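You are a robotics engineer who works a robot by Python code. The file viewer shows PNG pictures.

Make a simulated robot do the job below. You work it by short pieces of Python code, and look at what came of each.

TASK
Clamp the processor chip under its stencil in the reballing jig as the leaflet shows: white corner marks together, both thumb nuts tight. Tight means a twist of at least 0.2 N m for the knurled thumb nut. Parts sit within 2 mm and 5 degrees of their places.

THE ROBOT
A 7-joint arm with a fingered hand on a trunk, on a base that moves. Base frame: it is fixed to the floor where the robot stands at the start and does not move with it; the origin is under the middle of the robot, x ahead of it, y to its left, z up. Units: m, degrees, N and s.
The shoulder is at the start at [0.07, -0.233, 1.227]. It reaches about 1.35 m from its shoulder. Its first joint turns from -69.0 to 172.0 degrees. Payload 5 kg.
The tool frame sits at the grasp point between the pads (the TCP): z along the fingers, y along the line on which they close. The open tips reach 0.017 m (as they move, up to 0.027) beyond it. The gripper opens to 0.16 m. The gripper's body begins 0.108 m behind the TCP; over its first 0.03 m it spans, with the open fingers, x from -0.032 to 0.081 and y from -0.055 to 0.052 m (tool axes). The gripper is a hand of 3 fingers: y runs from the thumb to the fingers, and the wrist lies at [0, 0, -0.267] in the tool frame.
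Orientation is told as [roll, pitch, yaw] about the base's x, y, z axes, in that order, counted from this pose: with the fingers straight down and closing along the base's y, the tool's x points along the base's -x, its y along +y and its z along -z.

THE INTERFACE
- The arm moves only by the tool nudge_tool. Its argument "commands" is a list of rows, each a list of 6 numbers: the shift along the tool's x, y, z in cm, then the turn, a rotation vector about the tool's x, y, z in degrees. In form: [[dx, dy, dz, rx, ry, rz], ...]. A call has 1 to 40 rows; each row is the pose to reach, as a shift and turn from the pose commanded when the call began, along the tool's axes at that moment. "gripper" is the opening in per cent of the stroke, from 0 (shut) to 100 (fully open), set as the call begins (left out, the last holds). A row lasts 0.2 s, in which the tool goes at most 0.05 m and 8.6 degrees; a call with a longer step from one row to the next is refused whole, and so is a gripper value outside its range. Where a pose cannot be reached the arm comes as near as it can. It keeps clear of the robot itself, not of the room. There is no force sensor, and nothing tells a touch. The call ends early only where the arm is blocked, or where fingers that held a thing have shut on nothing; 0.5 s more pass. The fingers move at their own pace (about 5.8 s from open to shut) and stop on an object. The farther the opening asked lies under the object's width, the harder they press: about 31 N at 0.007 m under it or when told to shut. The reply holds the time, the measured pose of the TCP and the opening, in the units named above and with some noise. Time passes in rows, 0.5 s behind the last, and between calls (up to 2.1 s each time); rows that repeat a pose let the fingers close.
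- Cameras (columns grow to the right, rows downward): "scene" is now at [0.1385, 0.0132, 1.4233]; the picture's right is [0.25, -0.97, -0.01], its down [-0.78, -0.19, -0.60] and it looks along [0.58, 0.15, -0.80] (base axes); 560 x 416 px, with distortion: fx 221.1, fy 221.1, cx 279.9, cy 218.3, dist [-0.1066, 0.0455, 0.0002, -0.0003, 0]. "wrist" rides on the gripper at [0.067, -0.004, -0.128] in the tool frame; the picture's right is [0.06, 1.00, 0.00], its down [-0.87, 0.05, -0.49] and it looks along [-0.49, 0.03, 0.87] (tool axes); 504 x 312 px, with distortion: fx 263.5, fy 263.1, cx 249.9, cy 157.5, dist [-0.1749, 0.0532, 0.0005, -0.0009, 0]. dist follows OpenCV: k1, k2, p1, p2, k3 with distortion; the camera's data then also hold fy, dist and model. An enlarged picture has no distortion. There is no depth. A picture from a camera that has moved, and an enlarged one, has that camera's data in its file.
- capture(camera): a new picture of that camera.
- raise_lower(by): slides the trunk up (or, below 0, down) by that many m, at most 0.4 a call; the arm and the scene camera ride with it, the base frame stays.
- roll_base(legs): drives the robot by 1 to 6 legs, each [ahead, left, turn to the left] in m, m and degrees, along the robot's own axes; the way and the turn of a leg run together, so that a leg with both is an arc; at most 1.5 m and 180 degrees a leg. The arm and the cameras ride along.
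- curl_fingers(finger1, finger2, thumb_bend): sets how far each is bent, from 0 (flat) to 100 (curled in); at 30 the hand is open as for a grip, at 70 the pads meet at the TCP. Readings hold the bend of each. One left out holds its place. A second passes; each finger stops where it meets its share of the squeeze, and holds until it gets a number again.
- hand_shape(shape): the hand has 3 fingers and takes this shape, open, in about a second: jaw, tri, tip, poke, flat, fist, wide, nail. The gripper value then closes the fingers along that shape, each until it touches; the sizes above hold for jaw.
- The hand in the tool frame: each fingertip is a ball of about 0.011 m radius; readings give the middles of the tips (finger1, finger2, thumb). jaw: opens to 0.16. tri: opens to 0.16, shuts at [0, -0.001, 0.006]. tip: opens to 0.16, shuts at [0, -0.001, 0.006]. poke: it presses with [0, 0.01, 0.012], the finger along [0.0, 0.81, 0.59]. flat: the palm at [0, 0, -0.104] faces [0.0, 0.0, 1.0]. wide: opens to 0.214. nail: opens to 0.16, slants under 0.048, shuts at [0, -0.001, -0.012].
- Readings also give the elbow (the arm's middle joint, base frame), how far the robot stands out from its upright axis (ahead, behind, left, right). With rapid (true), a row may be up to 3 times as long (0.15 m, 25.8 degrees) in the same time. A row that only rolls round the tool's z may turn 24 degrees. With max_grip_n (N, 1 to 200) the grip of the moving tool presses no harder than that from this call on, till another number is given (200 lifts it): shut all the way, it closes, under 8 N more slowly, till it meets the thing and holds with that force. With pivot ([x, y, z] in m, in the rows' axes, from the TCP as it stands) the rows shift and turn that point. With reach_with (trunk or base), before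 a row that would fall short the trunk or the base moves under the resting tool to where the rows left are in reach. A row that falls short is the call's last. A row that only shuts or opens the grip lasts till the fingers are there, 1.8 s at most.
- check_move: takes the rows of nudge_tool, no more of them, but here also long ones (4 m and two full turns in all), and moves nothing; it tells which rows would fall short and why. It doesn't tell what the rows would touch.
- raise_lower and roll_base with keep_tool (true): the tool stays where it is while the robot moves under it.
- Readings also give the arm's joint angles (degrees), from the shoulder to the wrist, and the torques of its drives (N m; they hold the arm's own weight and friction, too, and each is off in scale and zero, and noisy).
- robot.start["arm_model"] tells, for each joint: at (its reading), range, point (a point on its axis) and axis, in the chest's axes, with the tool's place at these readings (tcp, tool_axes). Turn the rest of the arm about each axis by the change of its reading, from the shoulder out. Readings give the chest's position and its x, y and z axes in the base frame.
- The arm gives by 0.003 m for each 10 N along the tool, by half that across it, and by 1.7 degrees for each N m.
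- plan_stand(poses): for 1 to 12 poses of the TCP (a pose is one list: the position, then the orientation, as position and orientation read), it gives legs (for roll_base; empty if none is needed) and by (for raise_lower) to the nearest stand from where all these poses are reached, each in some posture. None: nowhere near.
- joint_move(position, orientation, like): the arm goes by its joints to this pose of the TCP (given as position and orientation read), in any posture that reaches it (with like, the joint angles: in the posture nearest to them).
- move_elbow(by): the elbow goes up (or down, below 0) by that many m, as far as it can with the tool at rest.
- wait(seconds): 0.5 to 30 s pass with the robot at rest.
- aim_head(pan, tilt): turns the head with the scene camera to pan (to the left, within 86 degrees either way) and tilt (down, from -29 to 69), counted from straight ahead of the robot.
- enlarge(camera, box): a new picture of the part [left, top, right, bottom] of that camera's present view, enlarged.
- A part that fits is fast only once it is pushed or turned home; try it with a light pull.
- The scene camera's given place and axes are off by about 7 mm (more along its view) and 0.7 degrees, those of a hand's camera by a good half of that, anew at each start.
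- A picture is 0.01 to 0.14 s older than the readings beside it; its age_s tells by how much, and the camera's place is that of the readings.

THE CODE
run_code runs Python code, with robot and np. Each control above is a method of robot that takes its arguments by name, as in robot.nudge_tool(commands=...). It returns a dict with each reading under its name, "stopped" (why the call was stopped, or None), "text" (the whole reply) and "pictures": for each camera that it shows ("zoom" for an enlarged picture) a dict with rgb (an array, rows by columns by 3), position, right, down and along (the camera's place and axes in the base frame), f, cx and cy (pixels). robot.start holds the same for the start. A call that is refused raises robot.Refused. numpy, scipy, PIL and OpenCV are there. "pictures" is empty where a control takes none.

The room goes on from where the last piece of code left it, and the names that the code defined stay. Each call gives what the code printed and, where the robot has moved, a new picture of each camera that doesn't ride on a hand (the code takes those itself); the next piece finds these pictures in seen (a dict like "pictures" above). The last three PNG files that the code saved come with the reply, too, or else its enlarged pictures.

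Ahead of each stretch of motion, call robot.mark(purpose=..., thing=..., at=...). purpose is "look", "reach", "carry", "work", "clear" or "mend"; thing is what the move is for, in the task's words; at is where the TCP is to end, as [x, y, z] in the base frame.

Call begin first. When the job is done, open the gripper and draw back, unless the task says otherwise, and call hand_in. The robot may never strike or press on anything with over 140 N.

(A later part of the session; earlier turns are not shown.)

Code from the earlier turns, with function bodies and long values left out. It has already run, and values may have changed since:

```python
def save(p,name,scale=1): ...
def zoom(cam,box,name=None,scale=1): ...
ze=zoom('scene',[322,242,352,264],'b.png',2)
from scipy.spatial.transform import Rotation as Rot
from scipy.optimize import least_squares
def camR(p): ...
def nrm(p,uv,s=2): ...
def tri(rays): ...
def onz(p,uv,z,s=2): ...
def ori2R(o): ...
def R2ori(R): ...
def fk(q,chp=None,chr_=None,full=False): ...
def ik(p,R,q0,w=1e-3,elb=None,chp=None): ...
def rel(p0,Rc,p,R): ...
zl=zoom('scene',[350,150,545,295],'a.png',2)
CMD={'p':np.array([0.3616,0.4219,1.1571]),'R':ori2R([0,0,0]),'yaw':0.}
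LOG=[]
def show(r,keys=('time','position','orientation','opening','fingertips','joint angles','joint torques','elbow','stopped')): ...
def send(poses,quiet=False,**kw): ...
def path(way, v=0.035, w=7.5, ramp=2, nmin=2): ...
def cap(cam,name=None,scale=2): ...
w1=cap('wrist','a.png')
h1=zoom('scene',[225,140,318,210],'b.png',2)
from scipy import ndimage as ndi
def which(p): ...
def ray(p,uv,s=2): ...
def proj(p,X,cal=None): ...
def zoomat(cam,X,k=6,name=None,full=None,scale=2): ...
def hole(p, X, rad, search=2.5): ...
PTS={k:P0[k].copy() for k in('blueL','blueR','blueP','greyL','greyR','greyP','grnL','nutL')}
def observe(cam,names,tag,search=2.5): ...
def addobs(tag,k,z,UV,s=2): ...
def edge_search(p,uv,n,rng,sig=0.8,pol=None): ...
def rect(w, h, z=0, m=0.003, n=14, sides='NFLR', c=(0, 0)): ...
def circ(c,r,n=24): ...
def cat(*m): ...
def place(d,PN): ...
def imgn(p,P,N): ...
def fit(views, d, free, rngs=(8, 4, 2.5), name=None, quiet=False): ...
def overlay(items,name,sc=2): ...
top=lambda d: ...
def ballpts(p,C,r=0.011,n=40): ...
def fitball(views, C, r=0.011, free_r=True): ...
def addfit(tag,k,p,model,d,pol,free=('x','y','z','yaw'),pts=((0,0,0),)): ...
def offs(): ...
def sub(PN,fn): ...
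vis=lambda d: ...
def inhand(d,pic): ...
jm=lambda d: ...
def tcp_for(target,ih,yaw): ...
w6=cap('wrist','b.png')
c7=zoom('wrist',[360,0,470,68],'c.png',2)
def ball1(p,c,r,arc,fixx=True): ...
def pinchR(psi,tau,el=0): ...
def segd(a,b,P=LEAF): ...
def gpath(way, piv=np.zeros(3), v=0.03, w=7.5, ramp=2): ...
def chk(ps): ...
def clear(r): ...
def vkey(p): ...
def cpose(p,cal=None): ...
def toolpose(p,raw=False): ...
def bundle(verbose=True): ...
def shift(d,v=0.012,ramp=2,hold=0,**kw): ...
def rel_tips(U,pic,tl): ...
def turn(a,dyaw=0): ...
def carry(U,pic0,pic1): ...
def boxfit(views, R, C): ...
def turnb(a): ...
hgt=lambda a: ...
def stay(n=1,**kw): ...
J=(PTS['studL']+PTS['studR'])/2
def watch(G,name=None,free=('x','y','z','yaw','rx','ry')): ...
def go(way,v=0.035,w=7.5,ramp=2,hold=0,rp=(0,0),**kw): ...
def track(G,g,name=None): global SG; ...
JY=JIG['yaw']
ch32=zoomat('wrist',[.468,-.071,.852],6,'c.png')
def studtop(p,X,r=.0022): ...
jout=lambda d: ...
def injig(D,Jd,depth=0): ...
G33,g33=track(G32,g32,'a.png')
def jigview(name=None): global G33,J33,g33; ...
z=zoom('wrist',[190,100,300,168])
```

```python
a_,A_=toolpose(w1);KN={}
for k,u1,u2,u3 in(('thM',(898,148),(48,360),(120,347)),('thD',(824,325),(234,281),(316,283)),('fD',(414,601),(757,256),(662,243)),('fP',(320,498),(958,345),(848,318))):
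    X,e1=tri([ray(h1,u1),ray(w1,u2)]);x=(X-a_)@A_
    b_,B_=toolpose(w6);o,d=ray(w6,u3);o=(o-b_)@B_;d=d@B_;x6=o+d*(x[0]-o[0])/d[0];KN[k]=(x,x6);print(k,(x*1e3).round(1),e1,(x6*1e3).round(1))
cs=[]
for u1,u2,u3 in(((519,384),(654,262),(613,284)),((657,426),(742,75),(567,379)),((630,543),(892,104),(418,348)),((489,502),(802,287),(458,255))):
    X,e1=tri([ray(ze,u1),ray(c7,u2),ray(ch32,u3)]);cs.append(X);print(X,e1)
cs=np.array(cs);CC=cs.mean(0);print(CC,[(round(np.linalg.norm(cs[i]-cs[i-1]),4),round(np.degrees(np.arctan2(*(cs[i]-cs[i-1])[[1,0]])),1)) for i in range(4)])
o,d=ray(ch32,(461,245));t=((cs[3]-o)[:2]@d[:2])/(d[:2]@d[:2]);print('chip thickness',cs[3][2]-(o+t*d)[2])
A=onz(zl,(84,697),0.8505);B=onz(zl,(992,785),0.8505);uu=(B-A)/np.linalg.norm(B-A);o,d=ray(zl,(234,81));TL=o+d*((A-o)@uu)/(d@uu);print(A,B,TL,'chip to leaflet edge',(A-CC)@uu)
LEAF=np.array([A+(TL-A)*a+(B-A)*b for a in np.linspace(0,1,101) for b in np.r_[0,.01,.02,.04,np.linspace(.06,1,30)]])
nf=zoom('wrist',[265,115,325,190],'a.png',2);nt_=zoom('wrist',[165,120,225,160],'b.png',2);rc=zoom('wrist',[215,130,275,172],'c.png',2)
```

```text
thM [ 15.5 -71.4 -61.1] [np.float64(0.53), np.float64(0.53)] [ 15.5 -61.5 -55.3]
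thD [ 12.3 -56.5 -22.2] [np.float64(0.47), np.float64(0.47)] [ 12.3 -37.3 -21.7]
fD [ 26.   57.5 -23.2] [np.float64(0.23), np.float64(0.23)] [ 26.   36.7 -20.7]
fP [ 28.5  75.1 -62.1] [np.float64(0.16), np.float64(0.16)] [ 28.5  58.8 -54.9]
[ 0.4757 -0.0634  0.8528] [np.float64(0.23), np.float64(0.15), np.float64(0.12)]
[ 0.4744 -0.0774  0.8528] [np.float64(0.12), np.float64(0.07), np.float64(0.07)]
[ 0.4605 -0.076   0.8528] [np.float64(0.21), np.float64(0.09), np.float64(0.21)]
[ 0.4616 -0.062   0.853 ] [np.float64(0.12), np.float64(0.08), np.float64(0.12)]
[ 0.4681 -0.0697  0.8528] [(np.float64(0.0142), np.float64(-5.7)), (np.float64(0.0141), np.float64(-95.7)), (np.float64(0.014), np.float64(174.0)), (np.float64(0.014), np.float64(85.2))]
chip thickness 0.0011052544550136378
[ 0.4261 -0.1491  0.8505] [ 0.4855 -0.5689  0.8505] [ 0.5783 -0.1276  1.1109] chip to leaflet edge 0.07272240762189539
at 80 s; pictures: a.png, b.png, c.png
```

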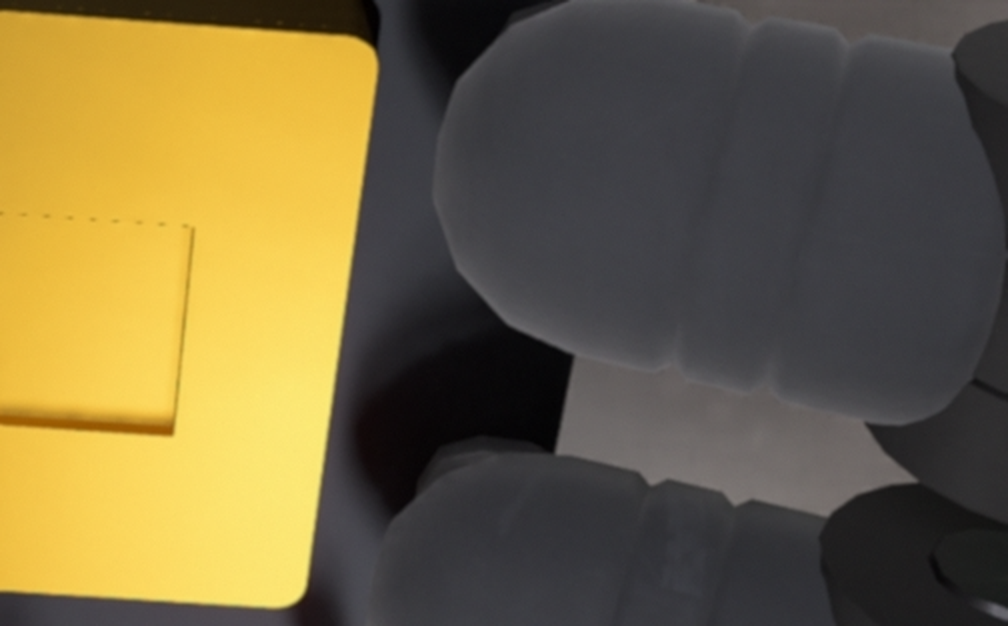

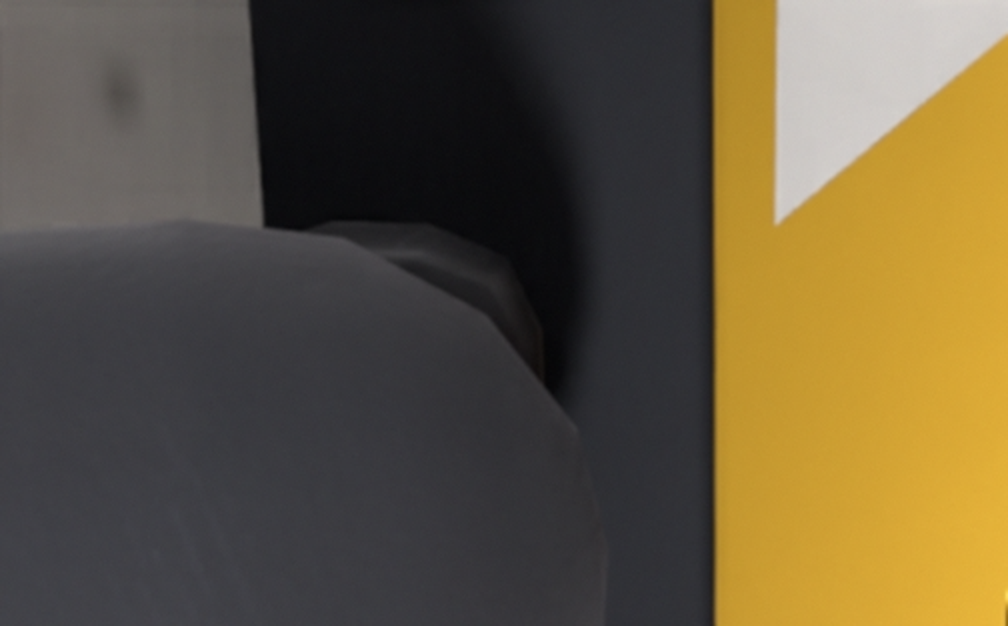

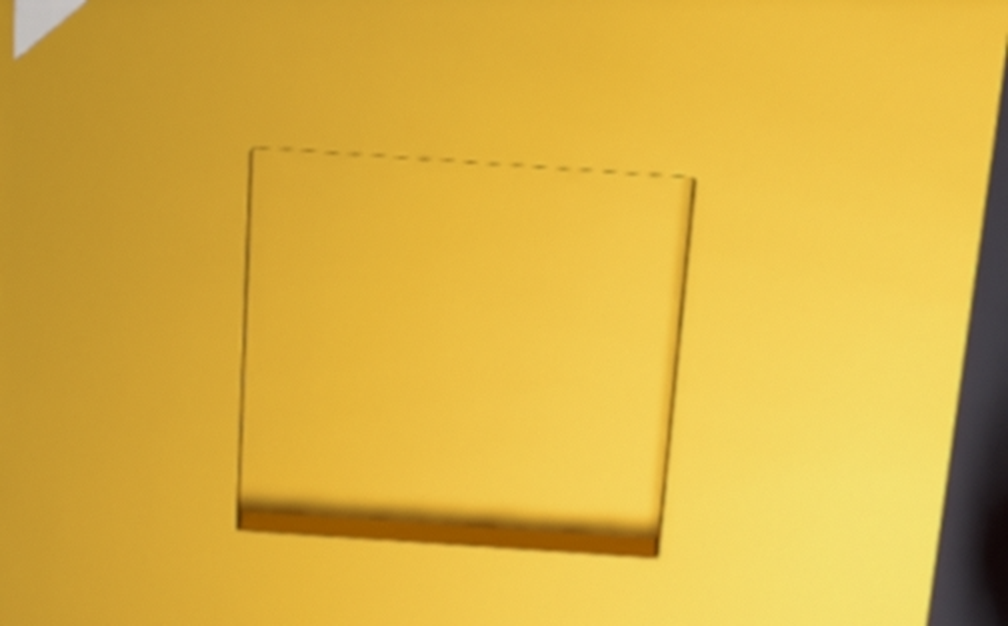

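```python
rcs=np.array([onz(rc,uv,G33['z']) for uv in((251,148),(697,179),(659,558),(237,529))]);print([round(np.linalg.norm(rcs[i]-rcs[i-1]),5) for i in range(4)],rcs.mean(0)-[G33['x'],G33['y'],G33['z']])
for k,u in(('thM',((48,360),(165,365))),('thD',((234,281),(286,277))),('fD',((757,256),(802,266))),('fP',((958,345),(873,328)))):
    P_=[]
    for uv in u:
        o,d=ray(w1,uv);o=(o-a_)@A_;d=d@A_;P_.append(o+d*(KN[k][0][0]-o[0])/d[0])
    print(k,'radius',np.linalg.norm(P_[0]-P_[1]))
def handcloud(yf,yt):
    P=[];a=np.linspace(0,2*np.pi,24,endpoint=False)
    def kn(k,y):
        y0,y1=(0.0334,0.013) if k[0]=='f' else (0.0352,0.0163);f=(y-y1)/(y0-y1);return KN[k][1]+(KN[k][0]-KN[k][1])*f
    def cyl(c,x0,hw,r):
        for x in np.linspace(-hw,hw,7): P.extend(np.stack([0*a+x0+x,c[1]+r*np.cos(a),c[2]+r*np.sin(a)],1))
    S=np.random.RandomState(0).randn(60,3);S/=np.linalg.norm(S,axis=1)[:,None]
    def caps(c0,c1,x0,r):
        for f in np.linspace(0,1,6): c=np.array(c0)+(np.array(c1)-c0)*f;c[0]=x0;P.extend(c+r*S)
    M_,D_=kn('thM',yt),kn('thD',yt);cyl(M_,0,.0155,.0155);cyl(D_,0,.0123,.0125);caps([0,-yt,-.0128],D_,0,.0115);caps(D_,M_,0,.013);caps(M_,[0,-.04,-.115],0,.015)
    for x0 in(.015,-.015):
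        M_,D_=kn('fP',yf),kn('fD',yf);cyl(M_,x0,.0135,.0137);cyl(D_,x0,.011,.0112);caps([0,yf,-.012],D_,x0,.0103);caps(D_,M_,x0,.012);caps(M_,[0,.035,-.115],x0,.0135)
    P.extend([[x,y,z] for x in np.linspace(-.035,.035,5) for y in np.linspace(-.057,.055,7) for z in(-.11,-.135,-.16)]);P.extend([[x,y,z] for x in(.05,.083) for y in(-.018,.01) for z in(-.11,-.13,-.15)])
    P.extend([[.05*np.cos(t),.05*np.sin(t),z] for t in a for z in np.linspace(-.17,-.3,8)])
    return np.array(P)
from scipy.spatial import cKDTree
LT=cKDTree(LEAF)
def cyld(P,c,r,ztop): return np.hypot(np.maximum(np.hypot(*(P[:,:2]-c[:2]).T)-r,0),np.maximum(P[:,2]-ztop,0)).min()
HC=handcloud(.019,.020);cy=-5.5
for fs in(1,-1):
  for sg in(10,20,28):
    for k in range(4):
        Y=cy-fs*sg+90*k;R=ori2R([0,0,Y]);p=np.array([CC[0],CC[1],0.8495])-R@[fs*.0077,0,0];P=p+HC@R.T
        Y2=Y+JY-cy+90;R2_=ori2R([0,0,Y2]);P2_=np.array([J[0],J[1],.8735])-R2_@[fs*.0077,0,0]+HC@R2_.T
        print('finger',1 if fs>0 else 2,'skew',sg,'yaw',Y,'leaf %.1f nut %.1f | place yaw %.0f studs %.1f pin %.1f'%(LT.query(P)[0].min()*1e3,cyld(P,PTS['nutR'],.0135,.8644)*1e3,Y2,min(cyld(P2_,PTS[s_],.003,.8955) for s_ in('studL','studR'))*1e3,cyld(P2_,PTS['pin'],.002,.8835)*1e3))
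```

```text
[np.float64(0.01462), np.float64(0.0147), np.float64(0.01466), np.float64(0.01468)] [ 0.0001 -0.      0.    ]
thM radius 0.020779238564788197
thD radius 0.01138998587366522
fD radius 0.009663142304812274
fP radius 0.014177768375471958
finger 1 skew 10 yaw -15.5 leaf 1.1 nut 0.1 | place yaw 89 studs 11.0 pin 21.8
finger 1 skew 10 yaw 74.5 leaf 21.8 nut 0.0 | place yaw 179 studs 0.0 pin 7.0
finger 1 skew 10 yaw 164.5 leaf 0.7 nut 28.4 | place yaw 269 studs 11.2 pin 0.3
finger 1 skew 10 yaw 254.5 leaf 13.1 nut 0.0 | place yaw 359 studs 0.0 pin 5.5
finger 1 skew 20 yaw -25.5 leaf 0.9 nut 0.0 | place yaw 79 studs 6.5 pin 16.3
finger 1 skew 20 yaw 64.5 leaf 19.2 nut 0.0 | place yaw 169 studs 0.0 pin 11.1
finger 1 skew 20 yaw 154.5 leaf 1.9 nut 25.5 | place yaw 259 studs 6.7 pin 0.0
finger 1 skew 20 yaw 244.5 leaf 7.7 nut 0.0 | place yaw 349 studs 0.0 pin 8.6
finger 1 skew 28 yaw -33.5 leaf 4.5 nut 0.0 | place yaw 71 studs 3.8 pin 11.8
finger 1 skew 28 yaw 56.5 leaf 14.6 nut 0.0 | place yaw 161 studs 0.0 pin 13.2
finger 1 skew 28 yaw 146.5 leaf 7.4 nut 21.2 | place yaw 251 studs 4.0 pin 0.0
finger 1 skew 28 yaw 236.5 leaf 4.4 nut 0.0 | place yaw 341 studs 0.0 pin 11.9
finger 2 skew 10 yaw 4.5 leaf 0.3 nut 22.5 | place yaw 109 studs 10.8 pin 14.9
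finger 2 skew 10 yaw 94.5 leaf 2.0 nut 0.0 | place yaw 199 studs 0.0 pin 2.2
finger 2 skew 10 yaw 184.5 leaf 1.0 nut 7.7 | place yaw 289 studs 11.1 pin 15.0
finger 2 skew 10 yaw 274.5 leaf 41.3 nut 0.0 | place yaw 379 studs 0.0 pin 7.7
finger 2 skew 20 yaw 14.5 leaf 1.5 nut 25.9 | place yaw 119 studs 6.4 pin 18.3
finger 2 skew 20 yaw 104.5 leaf 4.4 nut 0.0 | place yaw 209 studs 0.0 pin 2.5
finger 2 skew 20 yaw 194.5 leaf 0.4 nut 3.1 | place yaw 299 studs 6.7 pin 18.8
finger 2 skew 20 yaw 284.5 leaf 42.4 nut 0.0 | place yaw 389 studs 0.0 pin 1.9
finger 2 skew 28 yaw 22.5 leaf 5.0 nut 28.8 | place yaw 127 studs 3.7 pin 14.4
finger 2 skew 28 yaw 112.5 leaf 1.3 nut 0.0 | place yaw 217 studs 0.0 pin 1.3
finger 2 skew 28 yaw 202.5 leaf 7.6 nut 0.0 | place yaw 307 studs 4.0 pin 21.4
finger 2 skew 28 yaw 292.5 leaf 42.2 nut 0.0 | place yaw 397 studs 0.0 pin 0.0
at 80 s; pictures: none, as the robot has not moved
```

```python
import inspect
def handcloud(yf,yt):
    P=[];a=np.linspace(0,2*np.pi,24,endpoint=False)
    def kn(k,y):
        y0,y1=(0.0334,0.013) if k[0]=='f' else (0.0352,0.0163);f=(y-y1)/(y0-y1);return KN[k][1]+(KN[k][0]-KN[k][1])*f
    def cyl(c,x0,hw,r):
        for x in np.linspace(-hw,hw,7): P.extend(np.stack([0*a+x0+x,c[1]+r*np.cos(a),c[2]+r*np.sin(a)],1))
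    S=np.random.RandomState(0).randn(60,3);S/=np.linalg.norm(S,axis=1)[:,None]
    def caps(c0,c1,x0,r):
        for f in np.linspace(0,1,6): c=np.array(c0)+(np.array(c1)-c0)*f;c[0]=x0;P.extend(c+r*S)
    M_,D_=kn('thM',yt),kn('thD',yt);cyl(M_,0,.0145,.013);cyl(D_,0,.0123,.0114);caps([0,-yt,-.0128],D_,0,.0115);caps(D_,M_,0,.0125);caps(M_,[0,-.04,-.115],0,.0135)
    for x0 in(.015,-.015):
        M_,D_=kn('fP',yf),kn('fD',yf);cyl(M_,x0,.0135,.0125);cyl(D_,x0,.011,.0104);caps([0,yf,-.012],D_,x0,.0103);caps(D_,M_,x0,.0115);caps(M_,[0,.035,-.115],x0,.013)
    P.extend([[x,y,z] for x in np.linspace(-.035,.035,5) for y in np.linspace(-.057,.055,7) for z in(-.11,-.135,-.16)]);P.extend([[x,y,z] for x in(.05,.083) for y in(-.018,.01) for z in(-.11,-.13,-.15)])
    P.extend([[.04*np.cos(t),.04*np.sin(t),z] for t in a for z in np.linspace(-.17,-.3,8)])
    return np.array(P)
def mkrows(poses):
    rows=[];pv=np.zeros(3)
    for p,o in poses:
        row=np.array(rel(CMD['p'],CMD['R'],p,ori2R(o)));v=row[3:];n=np.linalg.norm(v)
        if n>1e-6:
            v2=v*(1-360/n)
            if np.linalg.norm(v2-pv)<np.linalg.norm(v-pv): v=v2
        pv=v;rows.append([float(x) for x in(*row[:3],*v)])
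    return rows
def send(poses,quiet=False,**kw):
    r=robot.nudge_tool(commands=mkrows(poses),**kw)
    CMD['p']=np.array(poses[-1][0],float);CMD['R']=ori2R(poses[-1][1]);CMD['yaw']=poses[-1][1][2];CMD['rp']=list(poses[-1][1][:2])
    LOG.append((CMD['p'].copy(),list(poses[-1][1]),{k:v for k,v in r.items() if k!='pictures'}))
    if not quiet: print('cmd',CMD['p'],np.round(poses[-1][1],2));show(r)
    if r['stopped']: print('STOPPED',r['text']);raise RuntimeError('stopped')
    return r
def chk(ps): t=robot.check_move(commands=mkrows(ps))['text'];print(t);return 'every row' in t
def clearance(ps,HC):
    for p,o in ps:
        P=p+HC@ori2R(o).T;print(p,round(o[2]),'leaf %.0f nutR %.0f studs %.0f pin %.0f'%(LT.query(P)[0].min()*1e3,cyld(P,PTS['nutR'],.0135,.8644)*1e3,min(cyld(P,PTS[s_],.003,.8955) for s_ in('studL','studR'))*1e3,cyld(P,PTS['pin'],.002,.8835)*1e3))
HC=handcloud(.0205,.022);YC=18.5;PCH=np.array([CC[0],CC[1],0.8495])-ori2R([0,0,YC])@[-.0077,0,0]
p=CMD['p'];way=[(p[0],p[1],0.895,277),(p[0],p[1]-.003,0.912,250),(0.455,0.03,0.915,110),(PCH[0]-.005,PCH[1]+.04,0.900,32),(PCH[0]-.002,PCH[1]+.018,0.866,YC)]
ps=path(way,v=.02,w=8.3);print(len(ps));clearance(ps[::2]+[ps[-1]]+[(PCH+[0,dy_,dz],[0,0,YC]) for dy_,dz in((.008,.01),(0,.015),(0,.005),(0,0))],HC)
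```

```text
36
[0.4452 0.0917 0.8741] 279 leaf 201 nutR 130 studs 23 pin 5
[0.4452 0.0914 0.9024] 272 leaf 195 nutR 133 studs 28 pin 24
[0.4452 0.0896 0.9109] 256 leaf 181 nutR 125 studs 27 pin 31
[0.4453 0.0869 0.9125] 240 leaf 162 nutR 117 studs 23 pin 32
[0.446  0.0829 0.9132] 224 leaf 148 nutR 114 studs 21 pin 35
[0.4472 0.0778 0.9137] 208 leaf 140 nutR 114 studs 21 pin 33
[0.4487 0.0716 0.9142] 192 leaf 139 nutR 107 studs 22 pin 33
[0.4503 0.0645 0.9145] 176 leaf 127 nutR 100 studs 23 pin 37
[0.4519 0.0567 0.9147] 159 leaf 121 nutR 99 studs 24 pin 35
[0.4533 0.0484 0.9149] 143 leaf 125 nutR 102 studs 27 pin 33
[0.4544 0.0396 0.915 ] 127 leaf 107 nutR 103 studs 26 pin 34
[0.455  0.0306 0.915 ] 111 leaf 97 nutR 104 studs 27 pin 40
[0.4552 0.021  0.9146] 95 leaf 86 nutR 91 studs 26 pin 50
[0.4553 0.0102 0.913 ] 79 leaf 87 nutR 75 studs 25 pin 52
[ 0.4553 -0.0021  0.9103] 63 leaf 83 nutR 63 studs 28 pin 53
[ 0.4555 -0.0165  0.9059] 46 leaf 59 nutR 55 studs 26 pin 51
[ 0.4559 -0.0343  0.8986] 30 leaf 32 nutR 47 studs 27 pin 51
[ 0.4583 -0.051   0.8716] 20 leaf 14 nutR 30 studs 30 pin 50
[ 0.4588 -0.0542  0.866 ] 18 leaf 11 nutR 29 studs 29 pin 49
[ 0.4608 -0.0642  0.8595] 18 leaf 3 nutR 28 studs 33 pin 53
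[ 0.4608 -0.0722  0.8645] 18 leaf 1 nutR 31 studs 42 pin 62
[ 0.4608 -0.0722  0.8545] 18 leaf 1 nutR 28 studs 38 pin 57
[ 0.4608 -0.0722  0.8495] 18 leaf 3 nutR 28 studs 37 pin 56
at 80 s; pictures: none, as the robot has not moved
```

```python
YC=20.5;PCH=np.array([CC[0],CC[1],0.8495])-ori2R([0,0,YC])@[-.0077,-0.002,0]
clearance([(PCH+[0,dy_,dz],[-1.5,0,YC]) for dy_,dz in((.016,.017),(.008,.01),(0,.015),(0,.005),(0,0))],HC)
p=CMD['p'];way=[(p[0],p[1],0.895,277),(p[0],p[1]-.003,0.912,250),(0.455,0.03,0.915,110),(PCH[0]-.005,PCH[1]+.04,0.900,34),(PCH[0]-.002,PCH[1]+.016,0.866,YC)]
if chk(path(way,v=.02,w=8.3)):
    robot.mark(purpose='reach',thing='processor chip',at=[float(x) for x in PCH])
    ps=path(way,v=.02,w=8.3);ps=[(p_,[-1-.5*i/len(ps),0,o[2]]) for i,(p_,o) in enumerate(ps)]
    r=send(ps[:3],quiet=True)
    r=go(way[1:],v=.02,w=8.3,rp=(-1.5,0),gripper=13,max_grip_n=200,hold=1);clear(r);offs()
    w40=cap('wrist','a.png');c40=zoom('wrist',[170,90,330,215],'b.png',2);s40=zoom('scene',[295,195,388,275],'c.png',2)
```

```text
[ 0.4601 -0.0545  0.8665] 20 leaf 12 nutR 28 studs 27 pin 47
[ 0.4601 -0.0625  0.8595] 20 leaf 6 nutR 28 studs 29 pin 50
[ 0.4601 -0.0705  0.8645] 20 leaf 2 nutR 33 studs 38 pin 59
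[ 0.4601 -0.0705  0.8545] 20 leaf 3 nutR 30 studs 34 pin 54
[ 0.4601 -0.0705  0.8495] 20 leaf 5 nutR 30 studs 33 pin 53
every row is in reach
fingertips at the last pose, as now bent (base frame): [[0.434, -0.033, 0.879], [0.462, -0.022, 0.879], [0.47, -0.087, 0.88]]
cmd [ 0.4581 -0.0545  0.866 ] [-1.5  0.  20.5]
time=88.3; position=[0.4576, -0.0559, 0.8666]; orientation=[-1.2, 0.0, 20.4]; opening=0.0202; fingertips=[[0.0153, 0.0213, -0.0112], [-0.0147, 0.0219, -0.0116], [0.0, -0.0217, -0.0135]]; joint angles=[123.1, 14.7, -126.7, 141.1, -50.9, 1.5, 95.9]; joint torques=[40.08, 1.43, 7.79, -3.02, -0.53, 0.06, -0.1]; elbow=[0.5408, -0.3466, 1.5097]; stopped=None
forearm axis to leaflet 0.141
actual [ 0.4583 -0.0549  0.8654] [-1.3  -0.06 20.37] cmd-actual mm [-0.1  0.4  0.6] 0.13
at 88 s; pictures: scene, a.png, b.png, c.png
```

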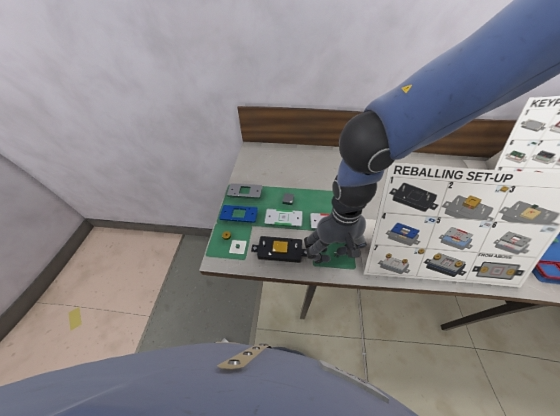

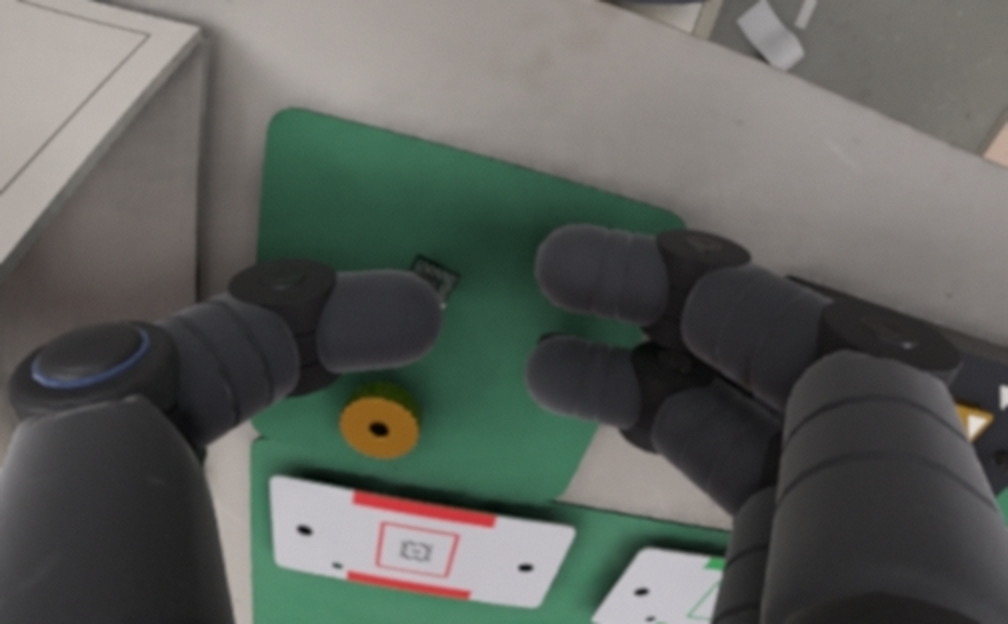

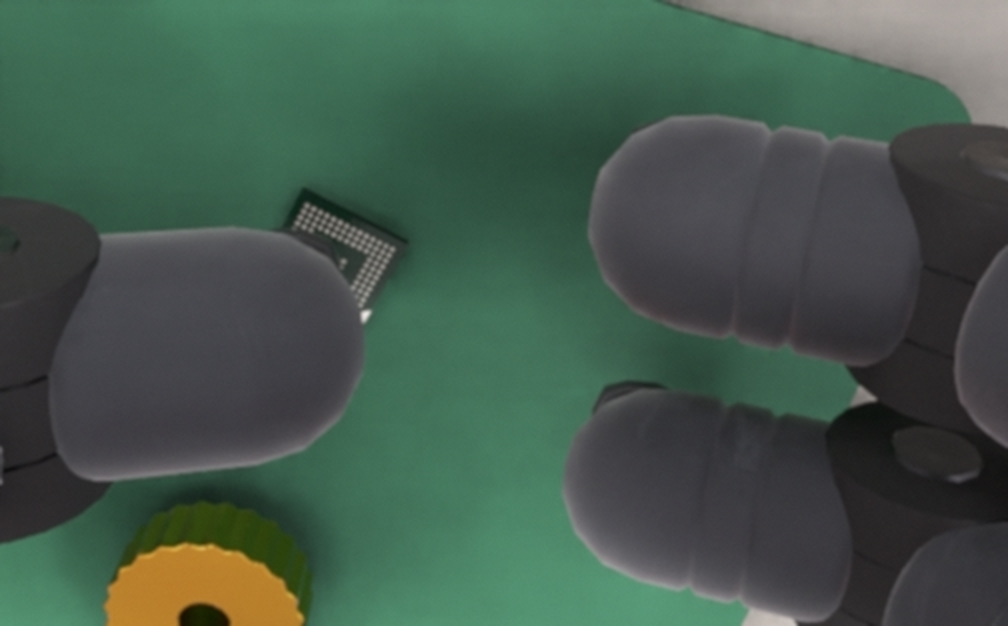

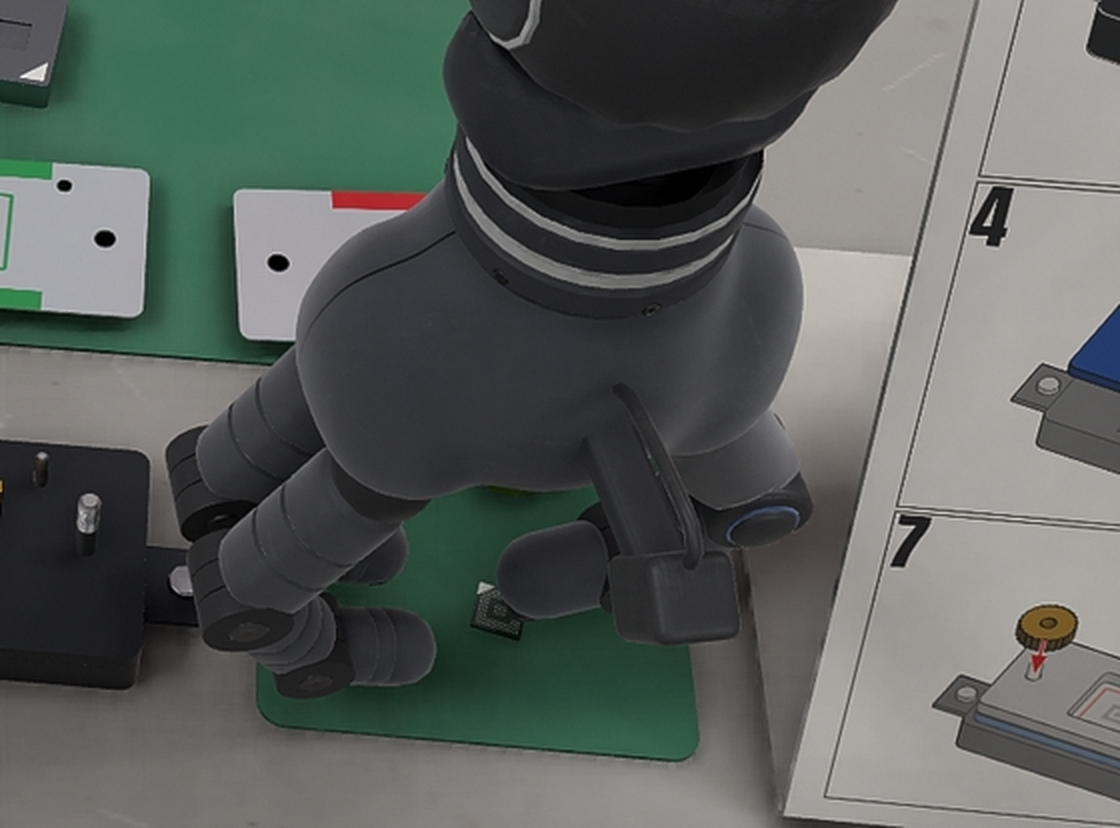

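```python
q=np.array([onz(c40,uv,CC[2]) for uv in((367,324),(302,194),(408,245))]);dd=(q-cs[[0,2,3]]).mean(0);print(q-cs[[0,2,3]])
e_,dy=offs();T=PCH+e_+[dd[0],dd[1],0];T[2]=0.8535
r=go([(T[0]-.0005,T[1]+.005,0.856,YC),(*T,YC)],v=.006,rp=(-1.5,0),hold=1);offs()
c41=zoom('wrist',[185,105,315,205],'a.png',2);s41=zoom('scene',[318,232,378,277],'b.png',2)
```

```text
[[-0.0024  0.0013  0.0001]
 [ 0.0001  0.0009  0.    ]
 [-0.0002  0.0004 -0.0001]]
actual [ 0.4583 -0.0549  0.8654] [-1.3  -0.06 20.37] cmd-actual mm [-0.1  0.4  0.6] 0.13
cmd [ 0.4592 -0.0693  0.8535] [-1.5  0.  20.5]
time=90.0; position=[0.4584, -0.0694, 0.8534]; orientation=[-1.3, 0.0, 20.6]; opening=0.0202; fingertips=[[0.0153, 0.0213, -0.0112], [-0.0147, 0.0219, -0.0116], [0.0, -0.0217, -0.0135]]; joint angles=[120.0, 17.4, -125.9, 141.4, -54.0, -0.4, 94.2]; joint torques=[40.65, 0.98, 7.86, -3.11, -0.45, -0.14, 0.02]; elbow=[0.5544, -0.3713, 1.4806]; stopped=None
actual [ 0.4593 -0.0691  0.8535] [-1.32 -0.04 20.53] cmd-actual mm [-0.1 -0.2  0. ] -0.03
at 90 s; pictures: scene, a.png, b.png
```

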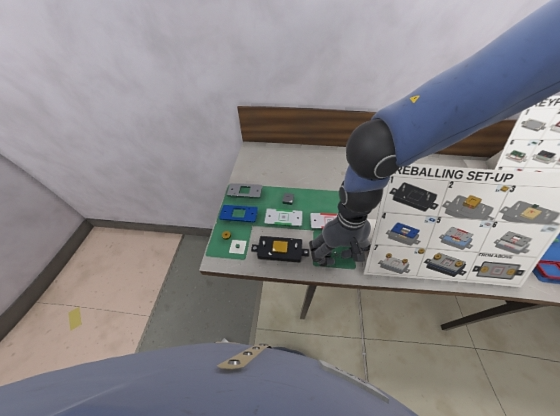

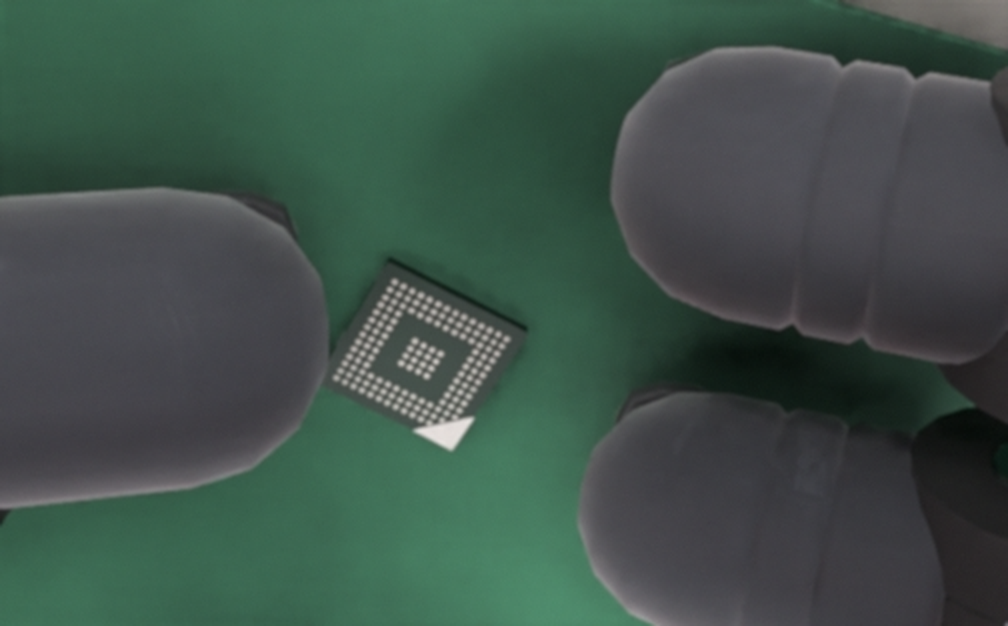

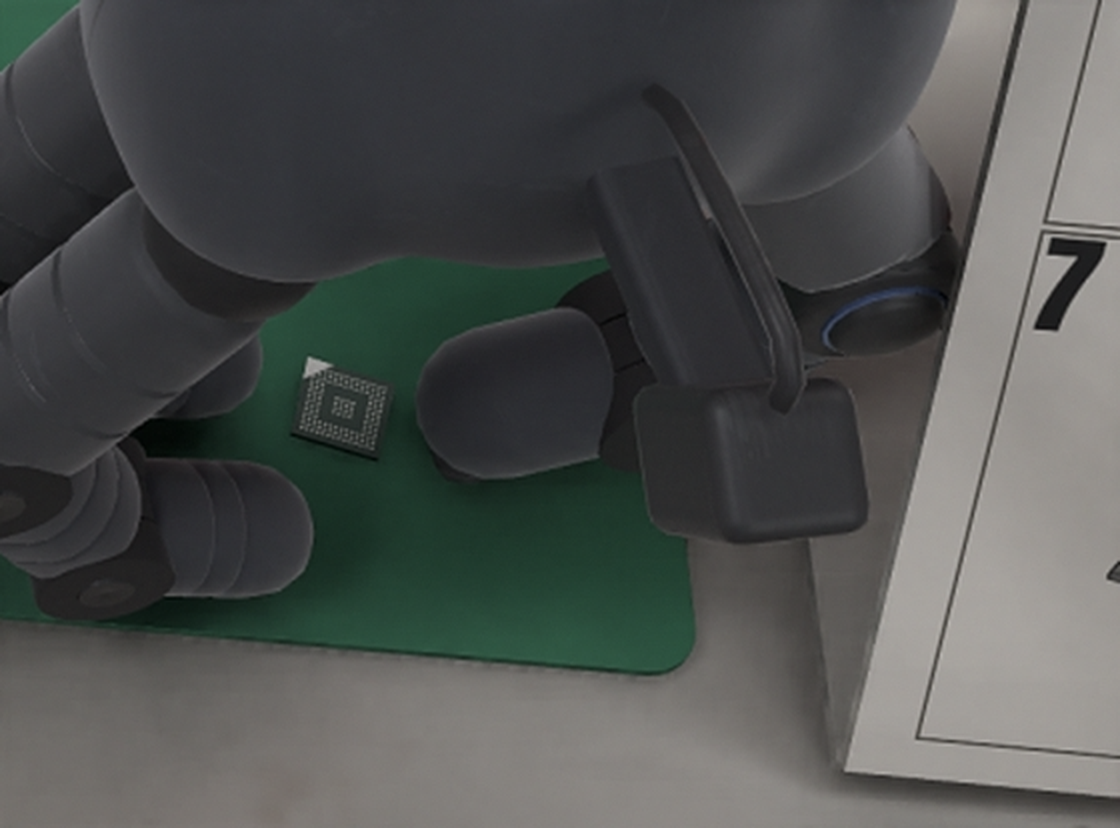

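```python
def chipfit(p,uvs,z):
    # corners in order: white, then clockwise seen from above
    Lc=np.array([[.007,.007,0],[.007,-.007,0],[-.007,-.007,0],[-.007,.007,0]]);ix=[i for i,u in enumerate(uvs) if u is not None]
    X=np.array([onz(p,uvs[i],z) for i in ix]);a=X[:,:2]-X[:,:2].mean(0);b=Lc[ix,:2]-Lc[ix,:2].mean(0)
    th=np.arctan2((b[:,0]*a[:,1]-b[:,1]*a[:,0]).sum(),(a*b).sum());c=X.mean(0)-Rot.from_euler('z',th).apply(Lc[ix].mean(0))
    print('scale',np.linalg.norm(a)/np.linalg.norm(b));return dict(x=c[0],y=c[1],z=z,yaw=np.degrees(th),rx=0,ry=0)
CH=chipfit(c41,[(452,451),(324,386),(390,265),(527,332)],.8528);print(CH,inhand(CH,c41))
# template of the chip's face
gg=np.linspace(-.0075,.0075,301);GX,GY=np.meshgrid(gg,gg,indexing='ij');Lp=np.stack([GX.ravel(),GY.ravel(),0*GX.ravel()],1)
uv=proj(c41,place(CH,(Lp,Lp))[0]);TPL=ndi.map_coordinates(c41['rgb'][...,0].astype(float),[uv[:,1],uv[:,0]],order=3).reshape(301,301)
save(np.clip(TPL,0,255).astype(np.uint8)[::-1,::-1],'a.png',2)
p41,R41=toolpose(c41)
for nm,uvs in(('thumb nail',((297,240),(288,208),(262,196),(232,196))),('finger2 nail',((619,416),(626,398),(648,388),(690,387)))):
    print(nm,[(((onz(c41,u,p41[2]+.002)-p41)@R41)*1e3).round(1) for u in uvs])
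```

```text
scale 0.9845550533371155
{'x': np.float64(0.46910530322487026), 'y': np.float64(-0.06816548946728021), 'z': 0.8528, 'yaw': np.float64(-4.563628692634795), 'rx': 0, 'ry': 0} (array([-0.0095, -0.0025,  0.0007]), np.float64(-25.093965585449574))
thumb nail [array([  3. , -13.6,  -1.7]), array([  5.9, -14.3,  -1.7]), array([  6.8, -16.5,  -1.6]), array([  6.6, -18.9,  -1.6])]
finger2 nail [array([-12.3,  15.1,  -2.3]), array([-10.4,  15.5,  -2.4]), array([-9.2, 17.3, -2.4]), array([-8.8, 21. , -2.5])]
at 90 s; pictures: a.png
```

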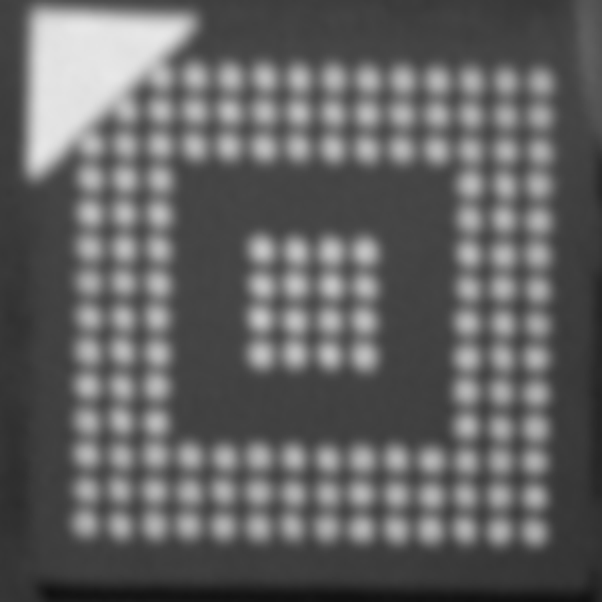

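```python
T=CMD['p']+CMD['R']@[-0.0012,0,0];T[2]=0.8476
r=go([(T[0],T[1],0.851,YC),(*T,YC)],v=.003,ramp=1,rp=(-0.5,0));offs()
c42=zoom('wrist',[185,105,315,205],'a.png',2)
r=stay(8,gripper=0,max_grip_n=5);offs()
c43=zoom('wrist',[185,105,315,205],'b.png',2);s43=zoom('scene',[320,240,355,266],'c.png',2)
```

```text
cmd [ 0.4603 -0.0689  0.8476] [-0.5  0.  20.5]
time=91.0; position=[0.4598, -0.0708, 0.8504]; orientation=[-0.6, 0.0, 20.6]; opening=0.0209; fingertips=[[0.0148, 0.0215, -0.0124], [-0.0147, 0.0219, -0.0116], [0.0001, -0.0234, -0.0131]]; joint angles=[119.4, 18.0, -126.2, 141.2, -53.7, -0.9, 93.3]; joint torques=[37.4, -0.03, 7.61, -2.62, -0.01, -0.08, -0.13]; elbow=[0.5526, -0.3769, 1.4766]; stopped=None
actual [ 0.4615 -0.0712  0.8491] [-0.68 -0.06 20.49] cmd-actual mm [-1.2  2.3 -1.5] 0.01
cmd [ 0.4603 -0.0689  0.8476] [-0.5  0.  20.5]
time=93.8; position=[0.4598, -0.0704, 0.8506]; orientation=[-0.5, -0.3, 20.6]; opening=0.004; fingertips=[[0.0152, 0.0089, -0.0131], [-0.0158, 0.0141, -0.0119], [0.0004, -0.0153, -0.013]]; joint angles=[119.4, 18.2, -126.1, 141.3, -53.6, -1.1, 93.2]; joint torques=[38.19, 0.0, 6.36, -2.34, -0.5, 0.08, -0.12]; elbow=[0.5521, -0.3801, 1.4754]; stopped=None
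actual [ 0.4609 -0.0685  0.8492] [-0.53 -0.24 20.69] cmd-actual mm [-0.5 -0.4 -1.6] -0.19
at 94 s; pictures: scene, a.png, b.png, c.png
```

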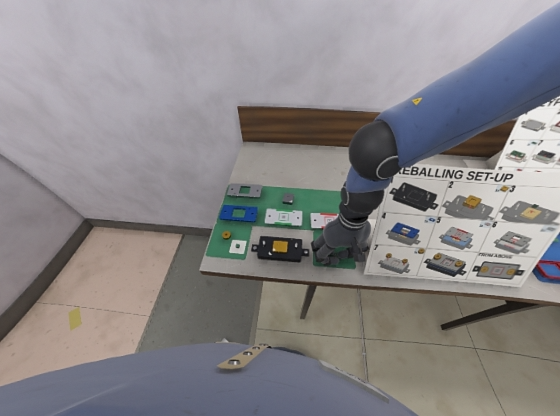

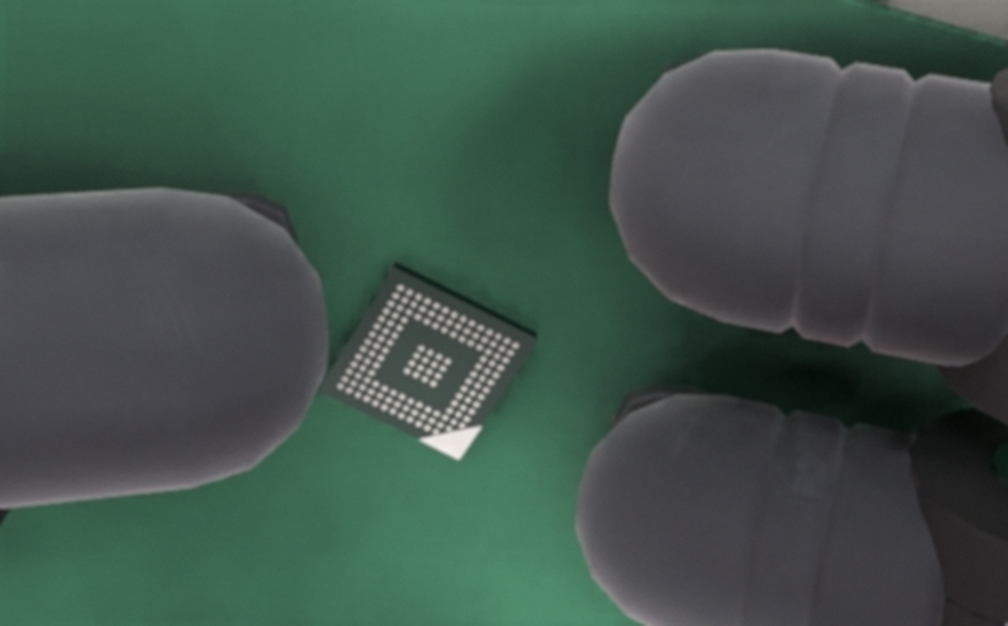

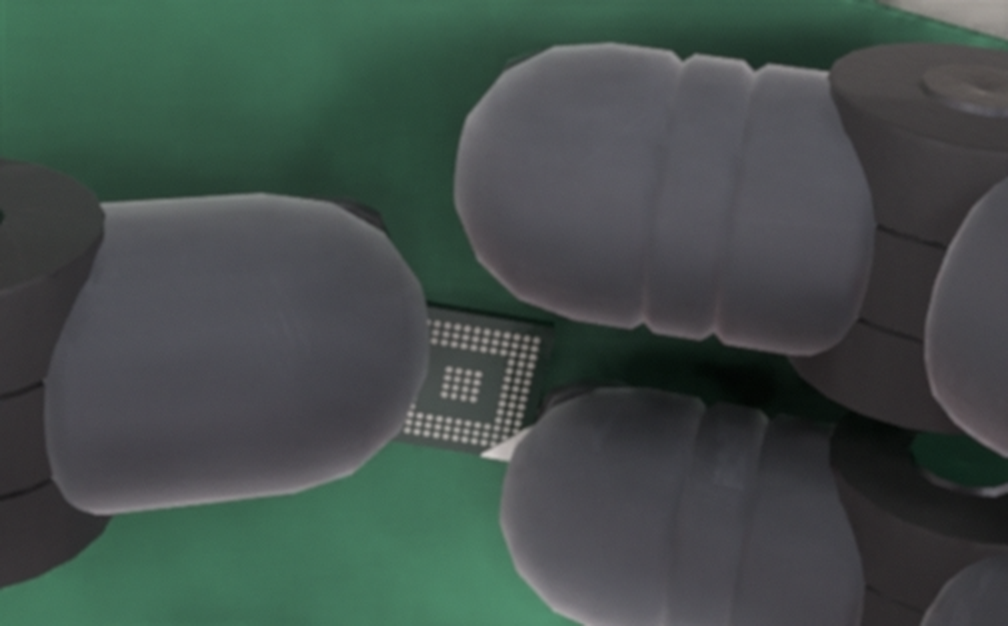

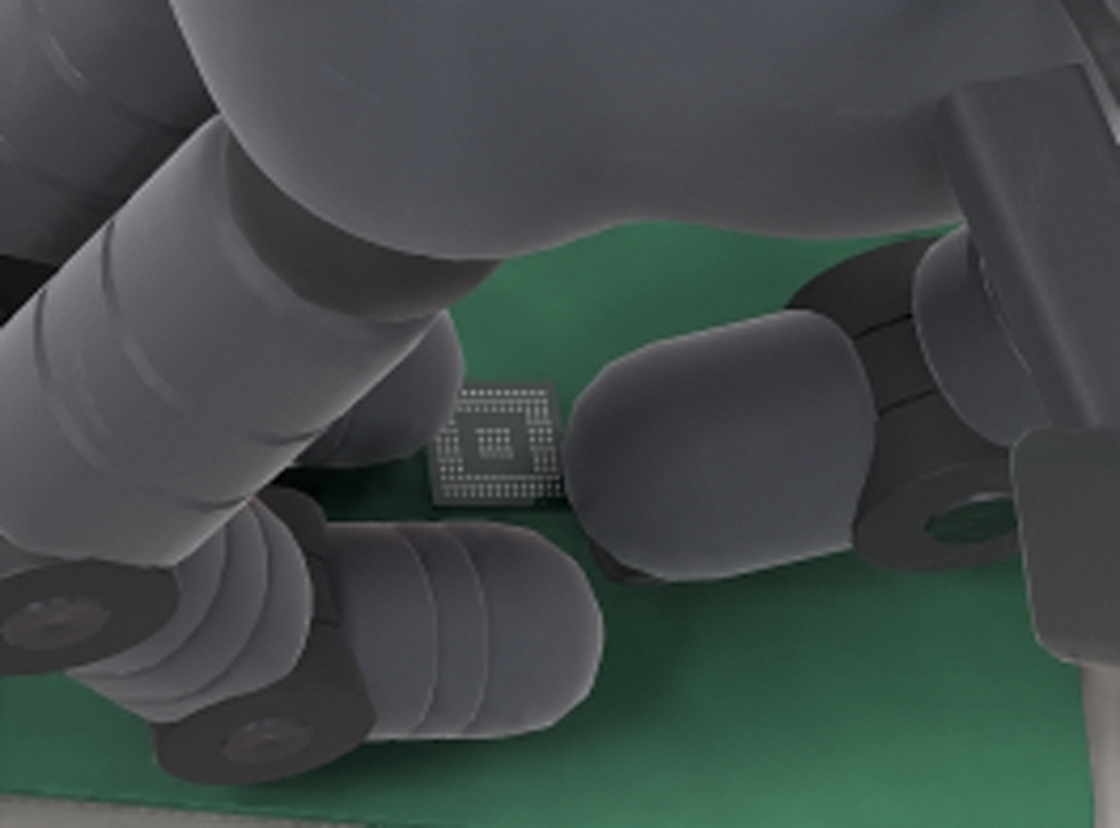

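```python
PITCH=0.00087
PADS=np.array([[(i-6.5),(j-6.5),0] for i in range(14) for j in range(14) if (min(i,j,13-i,13-j)<3 or (5<=i<=8 and 5<=j<=8)) and i+j<23])
def padblobs(p,X):
    o,R=cpose(p);sc=PITCH*p['f']/((np.array(X)-o)@R[:,2]);g=p['rgb'][...,0].astype(float)
    L=ndi.gaussian_filter(g,sc*.16)-ndi.gaussian_filter(g,sc*.45);mx=(L==ndi.maximum_filter(L,max(3,int(sc*.7))))
    c=proj(p,X);yy,xx=np.nonzero(mx);k=(np.hypot(xx-c[0],yy-c[1])<sc*13)&(xx>1)&(yy>1)&(xx<g.shape[1]-2)&(yy<g.shape[0]-2);yy,xx=yy[k],xx[k]
    dxx=L[yy,xx+1]+L[yy,xx-1]-2*L[yy,xx];dyy=L[yy+1,xx]+L[yy-1,xx]-2*L[yy,xx];dxy=(L[yy+1,xx+1]+L[yy-1,xx-1]-L[yy+1,xx-1]-L[yy-1,xx+1])/4
    cur=-(dxx+dyy)/2-np.sqrt(((dxx-dyy)/2)**2+dxy**2);k=cur>0.35*np.sort(cur)[-15]
    return np.stack([xx-(L[yy,xx+1]-L[yy,xx-1])/2/dxx,yy-(L[yy+1,xx]-L[yy-1,xx])/2/dyy],1)[k],sc
def padfit(pics,D,free=('x','y','z','yaw','rx','ry'),srch=.003,ysr=12,name=None):
    D=dict(D);D.setdefault('pitch',PITCH);M=[]
    for p in pics:
        X=np.array([D['x'],D['y'],D['z']]);Bp,sc=padblobs(p,X);W=np.array([onz(p,b,D['z'],1) for b in Bp])[:,:2]-X[:2];tr=cKDTree(PADS[:,:2]*D['pitch']);best=(-1,)
        g=np.arange(-srch,srch+1e-9,.0002);S=np.stack(np.meshgrid(g,g),-1).reshape(-1,2)
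        for ya in D['yaw']+np.arange(-ysr,ysr+.1,1.):
            c,s=np.cos(np.radians(ya)),np.sin(np.radians(ya));dist=tr.query((W[None]-S[:,None])@np.array([[c,-s],[s,c]]))[0];scr=np.exp(-(dist/.00028)**2).sum(1);i=scr.argmax()
            if scr[i]>best[0]: best=(scr[i],ya,S[i])
        d=dict(D,x=X[0]+best[2][0],y=X[1]+best[2][1],yaw=best[1],rx=0,ry=0)
        for it in range(3):
            uv=proj(p,place(d,(PADS*D['pitch'],PADS))[0]);dist,ix=cKDTree(uv).query(Bp);k=dist<sc*(.4,.3,.2)[it]
            fr=['x','y','z','yaw','rx','ry'];s_=least_squares(lambda x:np.r_[(proj(p,place(dict(d,**dict(zip(fr,x))),(PADS[ix[k]]*D['pitch'],PADS))[0])-Bp[k]).ravel(),x[4:]/30],[d[a] for a in fr],x_scale=[1e-3]*3+[1]*3);d.update(zip(fr,s_.x))
        M.append((p,PADS[ix[k]],Bp[k]))
        if len(M)==1: D.update({a:d[a] for a in('yaw',)},x=X[0]+best[2][0],y=X[1]+best[2][1])
    f=lambda x:np.concatenate([(proj(p,place(dict(D,**dict(zip(free,x))),(P_*dict(D,**dict(zip(free,x)))['pitch'],P_))[0])-B_).ravel() for p,P_,B_ in M])
    s_=least_squares(f,[D[a] for a in free],x_scale=[1 if a in('yaw','rx','ry') else 1e-3 for a in free],loss='soft_l1',f_scale=.4);D.update(zip(free,s_.x))
    print('chip',{k:round(float(v),5) for k,v in D.items()},'pads',[len(m[1]) for m in M],'rms',np.sqrt(np.mean(s_.fun**2)).round(2))
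    if name: overlay([(p,place(D,cat((PADS*D['pitch'],PADS),rect(.014,.014,m=0,n=8)))[0]) for p in pics],name)
    return D
C41=padfit([c41],CH,free=('x','y','yaw','pitch'),srch=.0008,ysr=2);PITCH=C41['pitch']
C43=padfit([c43,s43],dict(C41,yaw=13),srch=.004);print(inhand(C43,c43))
robot.mark(purpose='carry',thing='processor chip',at=[float(J[0]),float(J[1]),0.874])
r=shift([0,0.003,0.008],v=.004,ramp=1)
c44=zoom('wrist',[205,130,290,190],'a.png',2);s44=zoom('scene',[320,240,355,266],'b.png',2)
C44=padfit([c44,s44],carry(C43,c43,c44),srch=.004);print(inhand(C44,c44))
```

```text
chip {'x': 0.46989, 'y': -0.06855, 'z': 0.8528, 'yaw': -5.45369, 'rx': 0.0, 'ry': 0.0, 'pitch': 0.00086} pads [116] rms 0.1
chip {'x': 0.4665, 'y': -0.06548, 'z': 0.857, 'yaw': 13.89888, 'rx': 4.29028, 'ry': 2.10433, 'pitch': 0.00086} pads [101, 73] rms 1.18
(array([-0.0064,  0.0008, -0.0077]), np.float64(-6.788380970705282))
cmd [ 0.4603 -0.0659  0.8556] [-0.5  0.  20.5]
time=94.8; position=[0.4606, -0.0675, 0.8548]; orientation=[-0.7, -0.1, 20.6]; opening=0.0027; fingertips=[[0.0149, 0.0085, -0.0131], [-0.0159, 0.0153, -0.0108], [0.001, -0.0138, -0.0131]]; joint angles=[119.9, 18.0, -125.6, 141.3, -53.8, -0.3, 93.6]; joint torques=[40.25, 0.37, 8.68, -3.49, -0.51, 0.08, -0.13]; elbow=[0.5505, -0.3813, 1.4767]; stopped=None
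chip {'x': 0.46851, 'y': -0.0628, 'z': 0.85884, 'yaw': 13.74013, 'rx': -2.57706, 'ry': 2.15351, 'pitch': 0.00086} pads [100, 69] rms 2.27
(array([-0.008 ,  0.0013, -0.0048]), np.float64(-6.834831950069422))
at 95 s; pictures: scene, a.png, b.png
```

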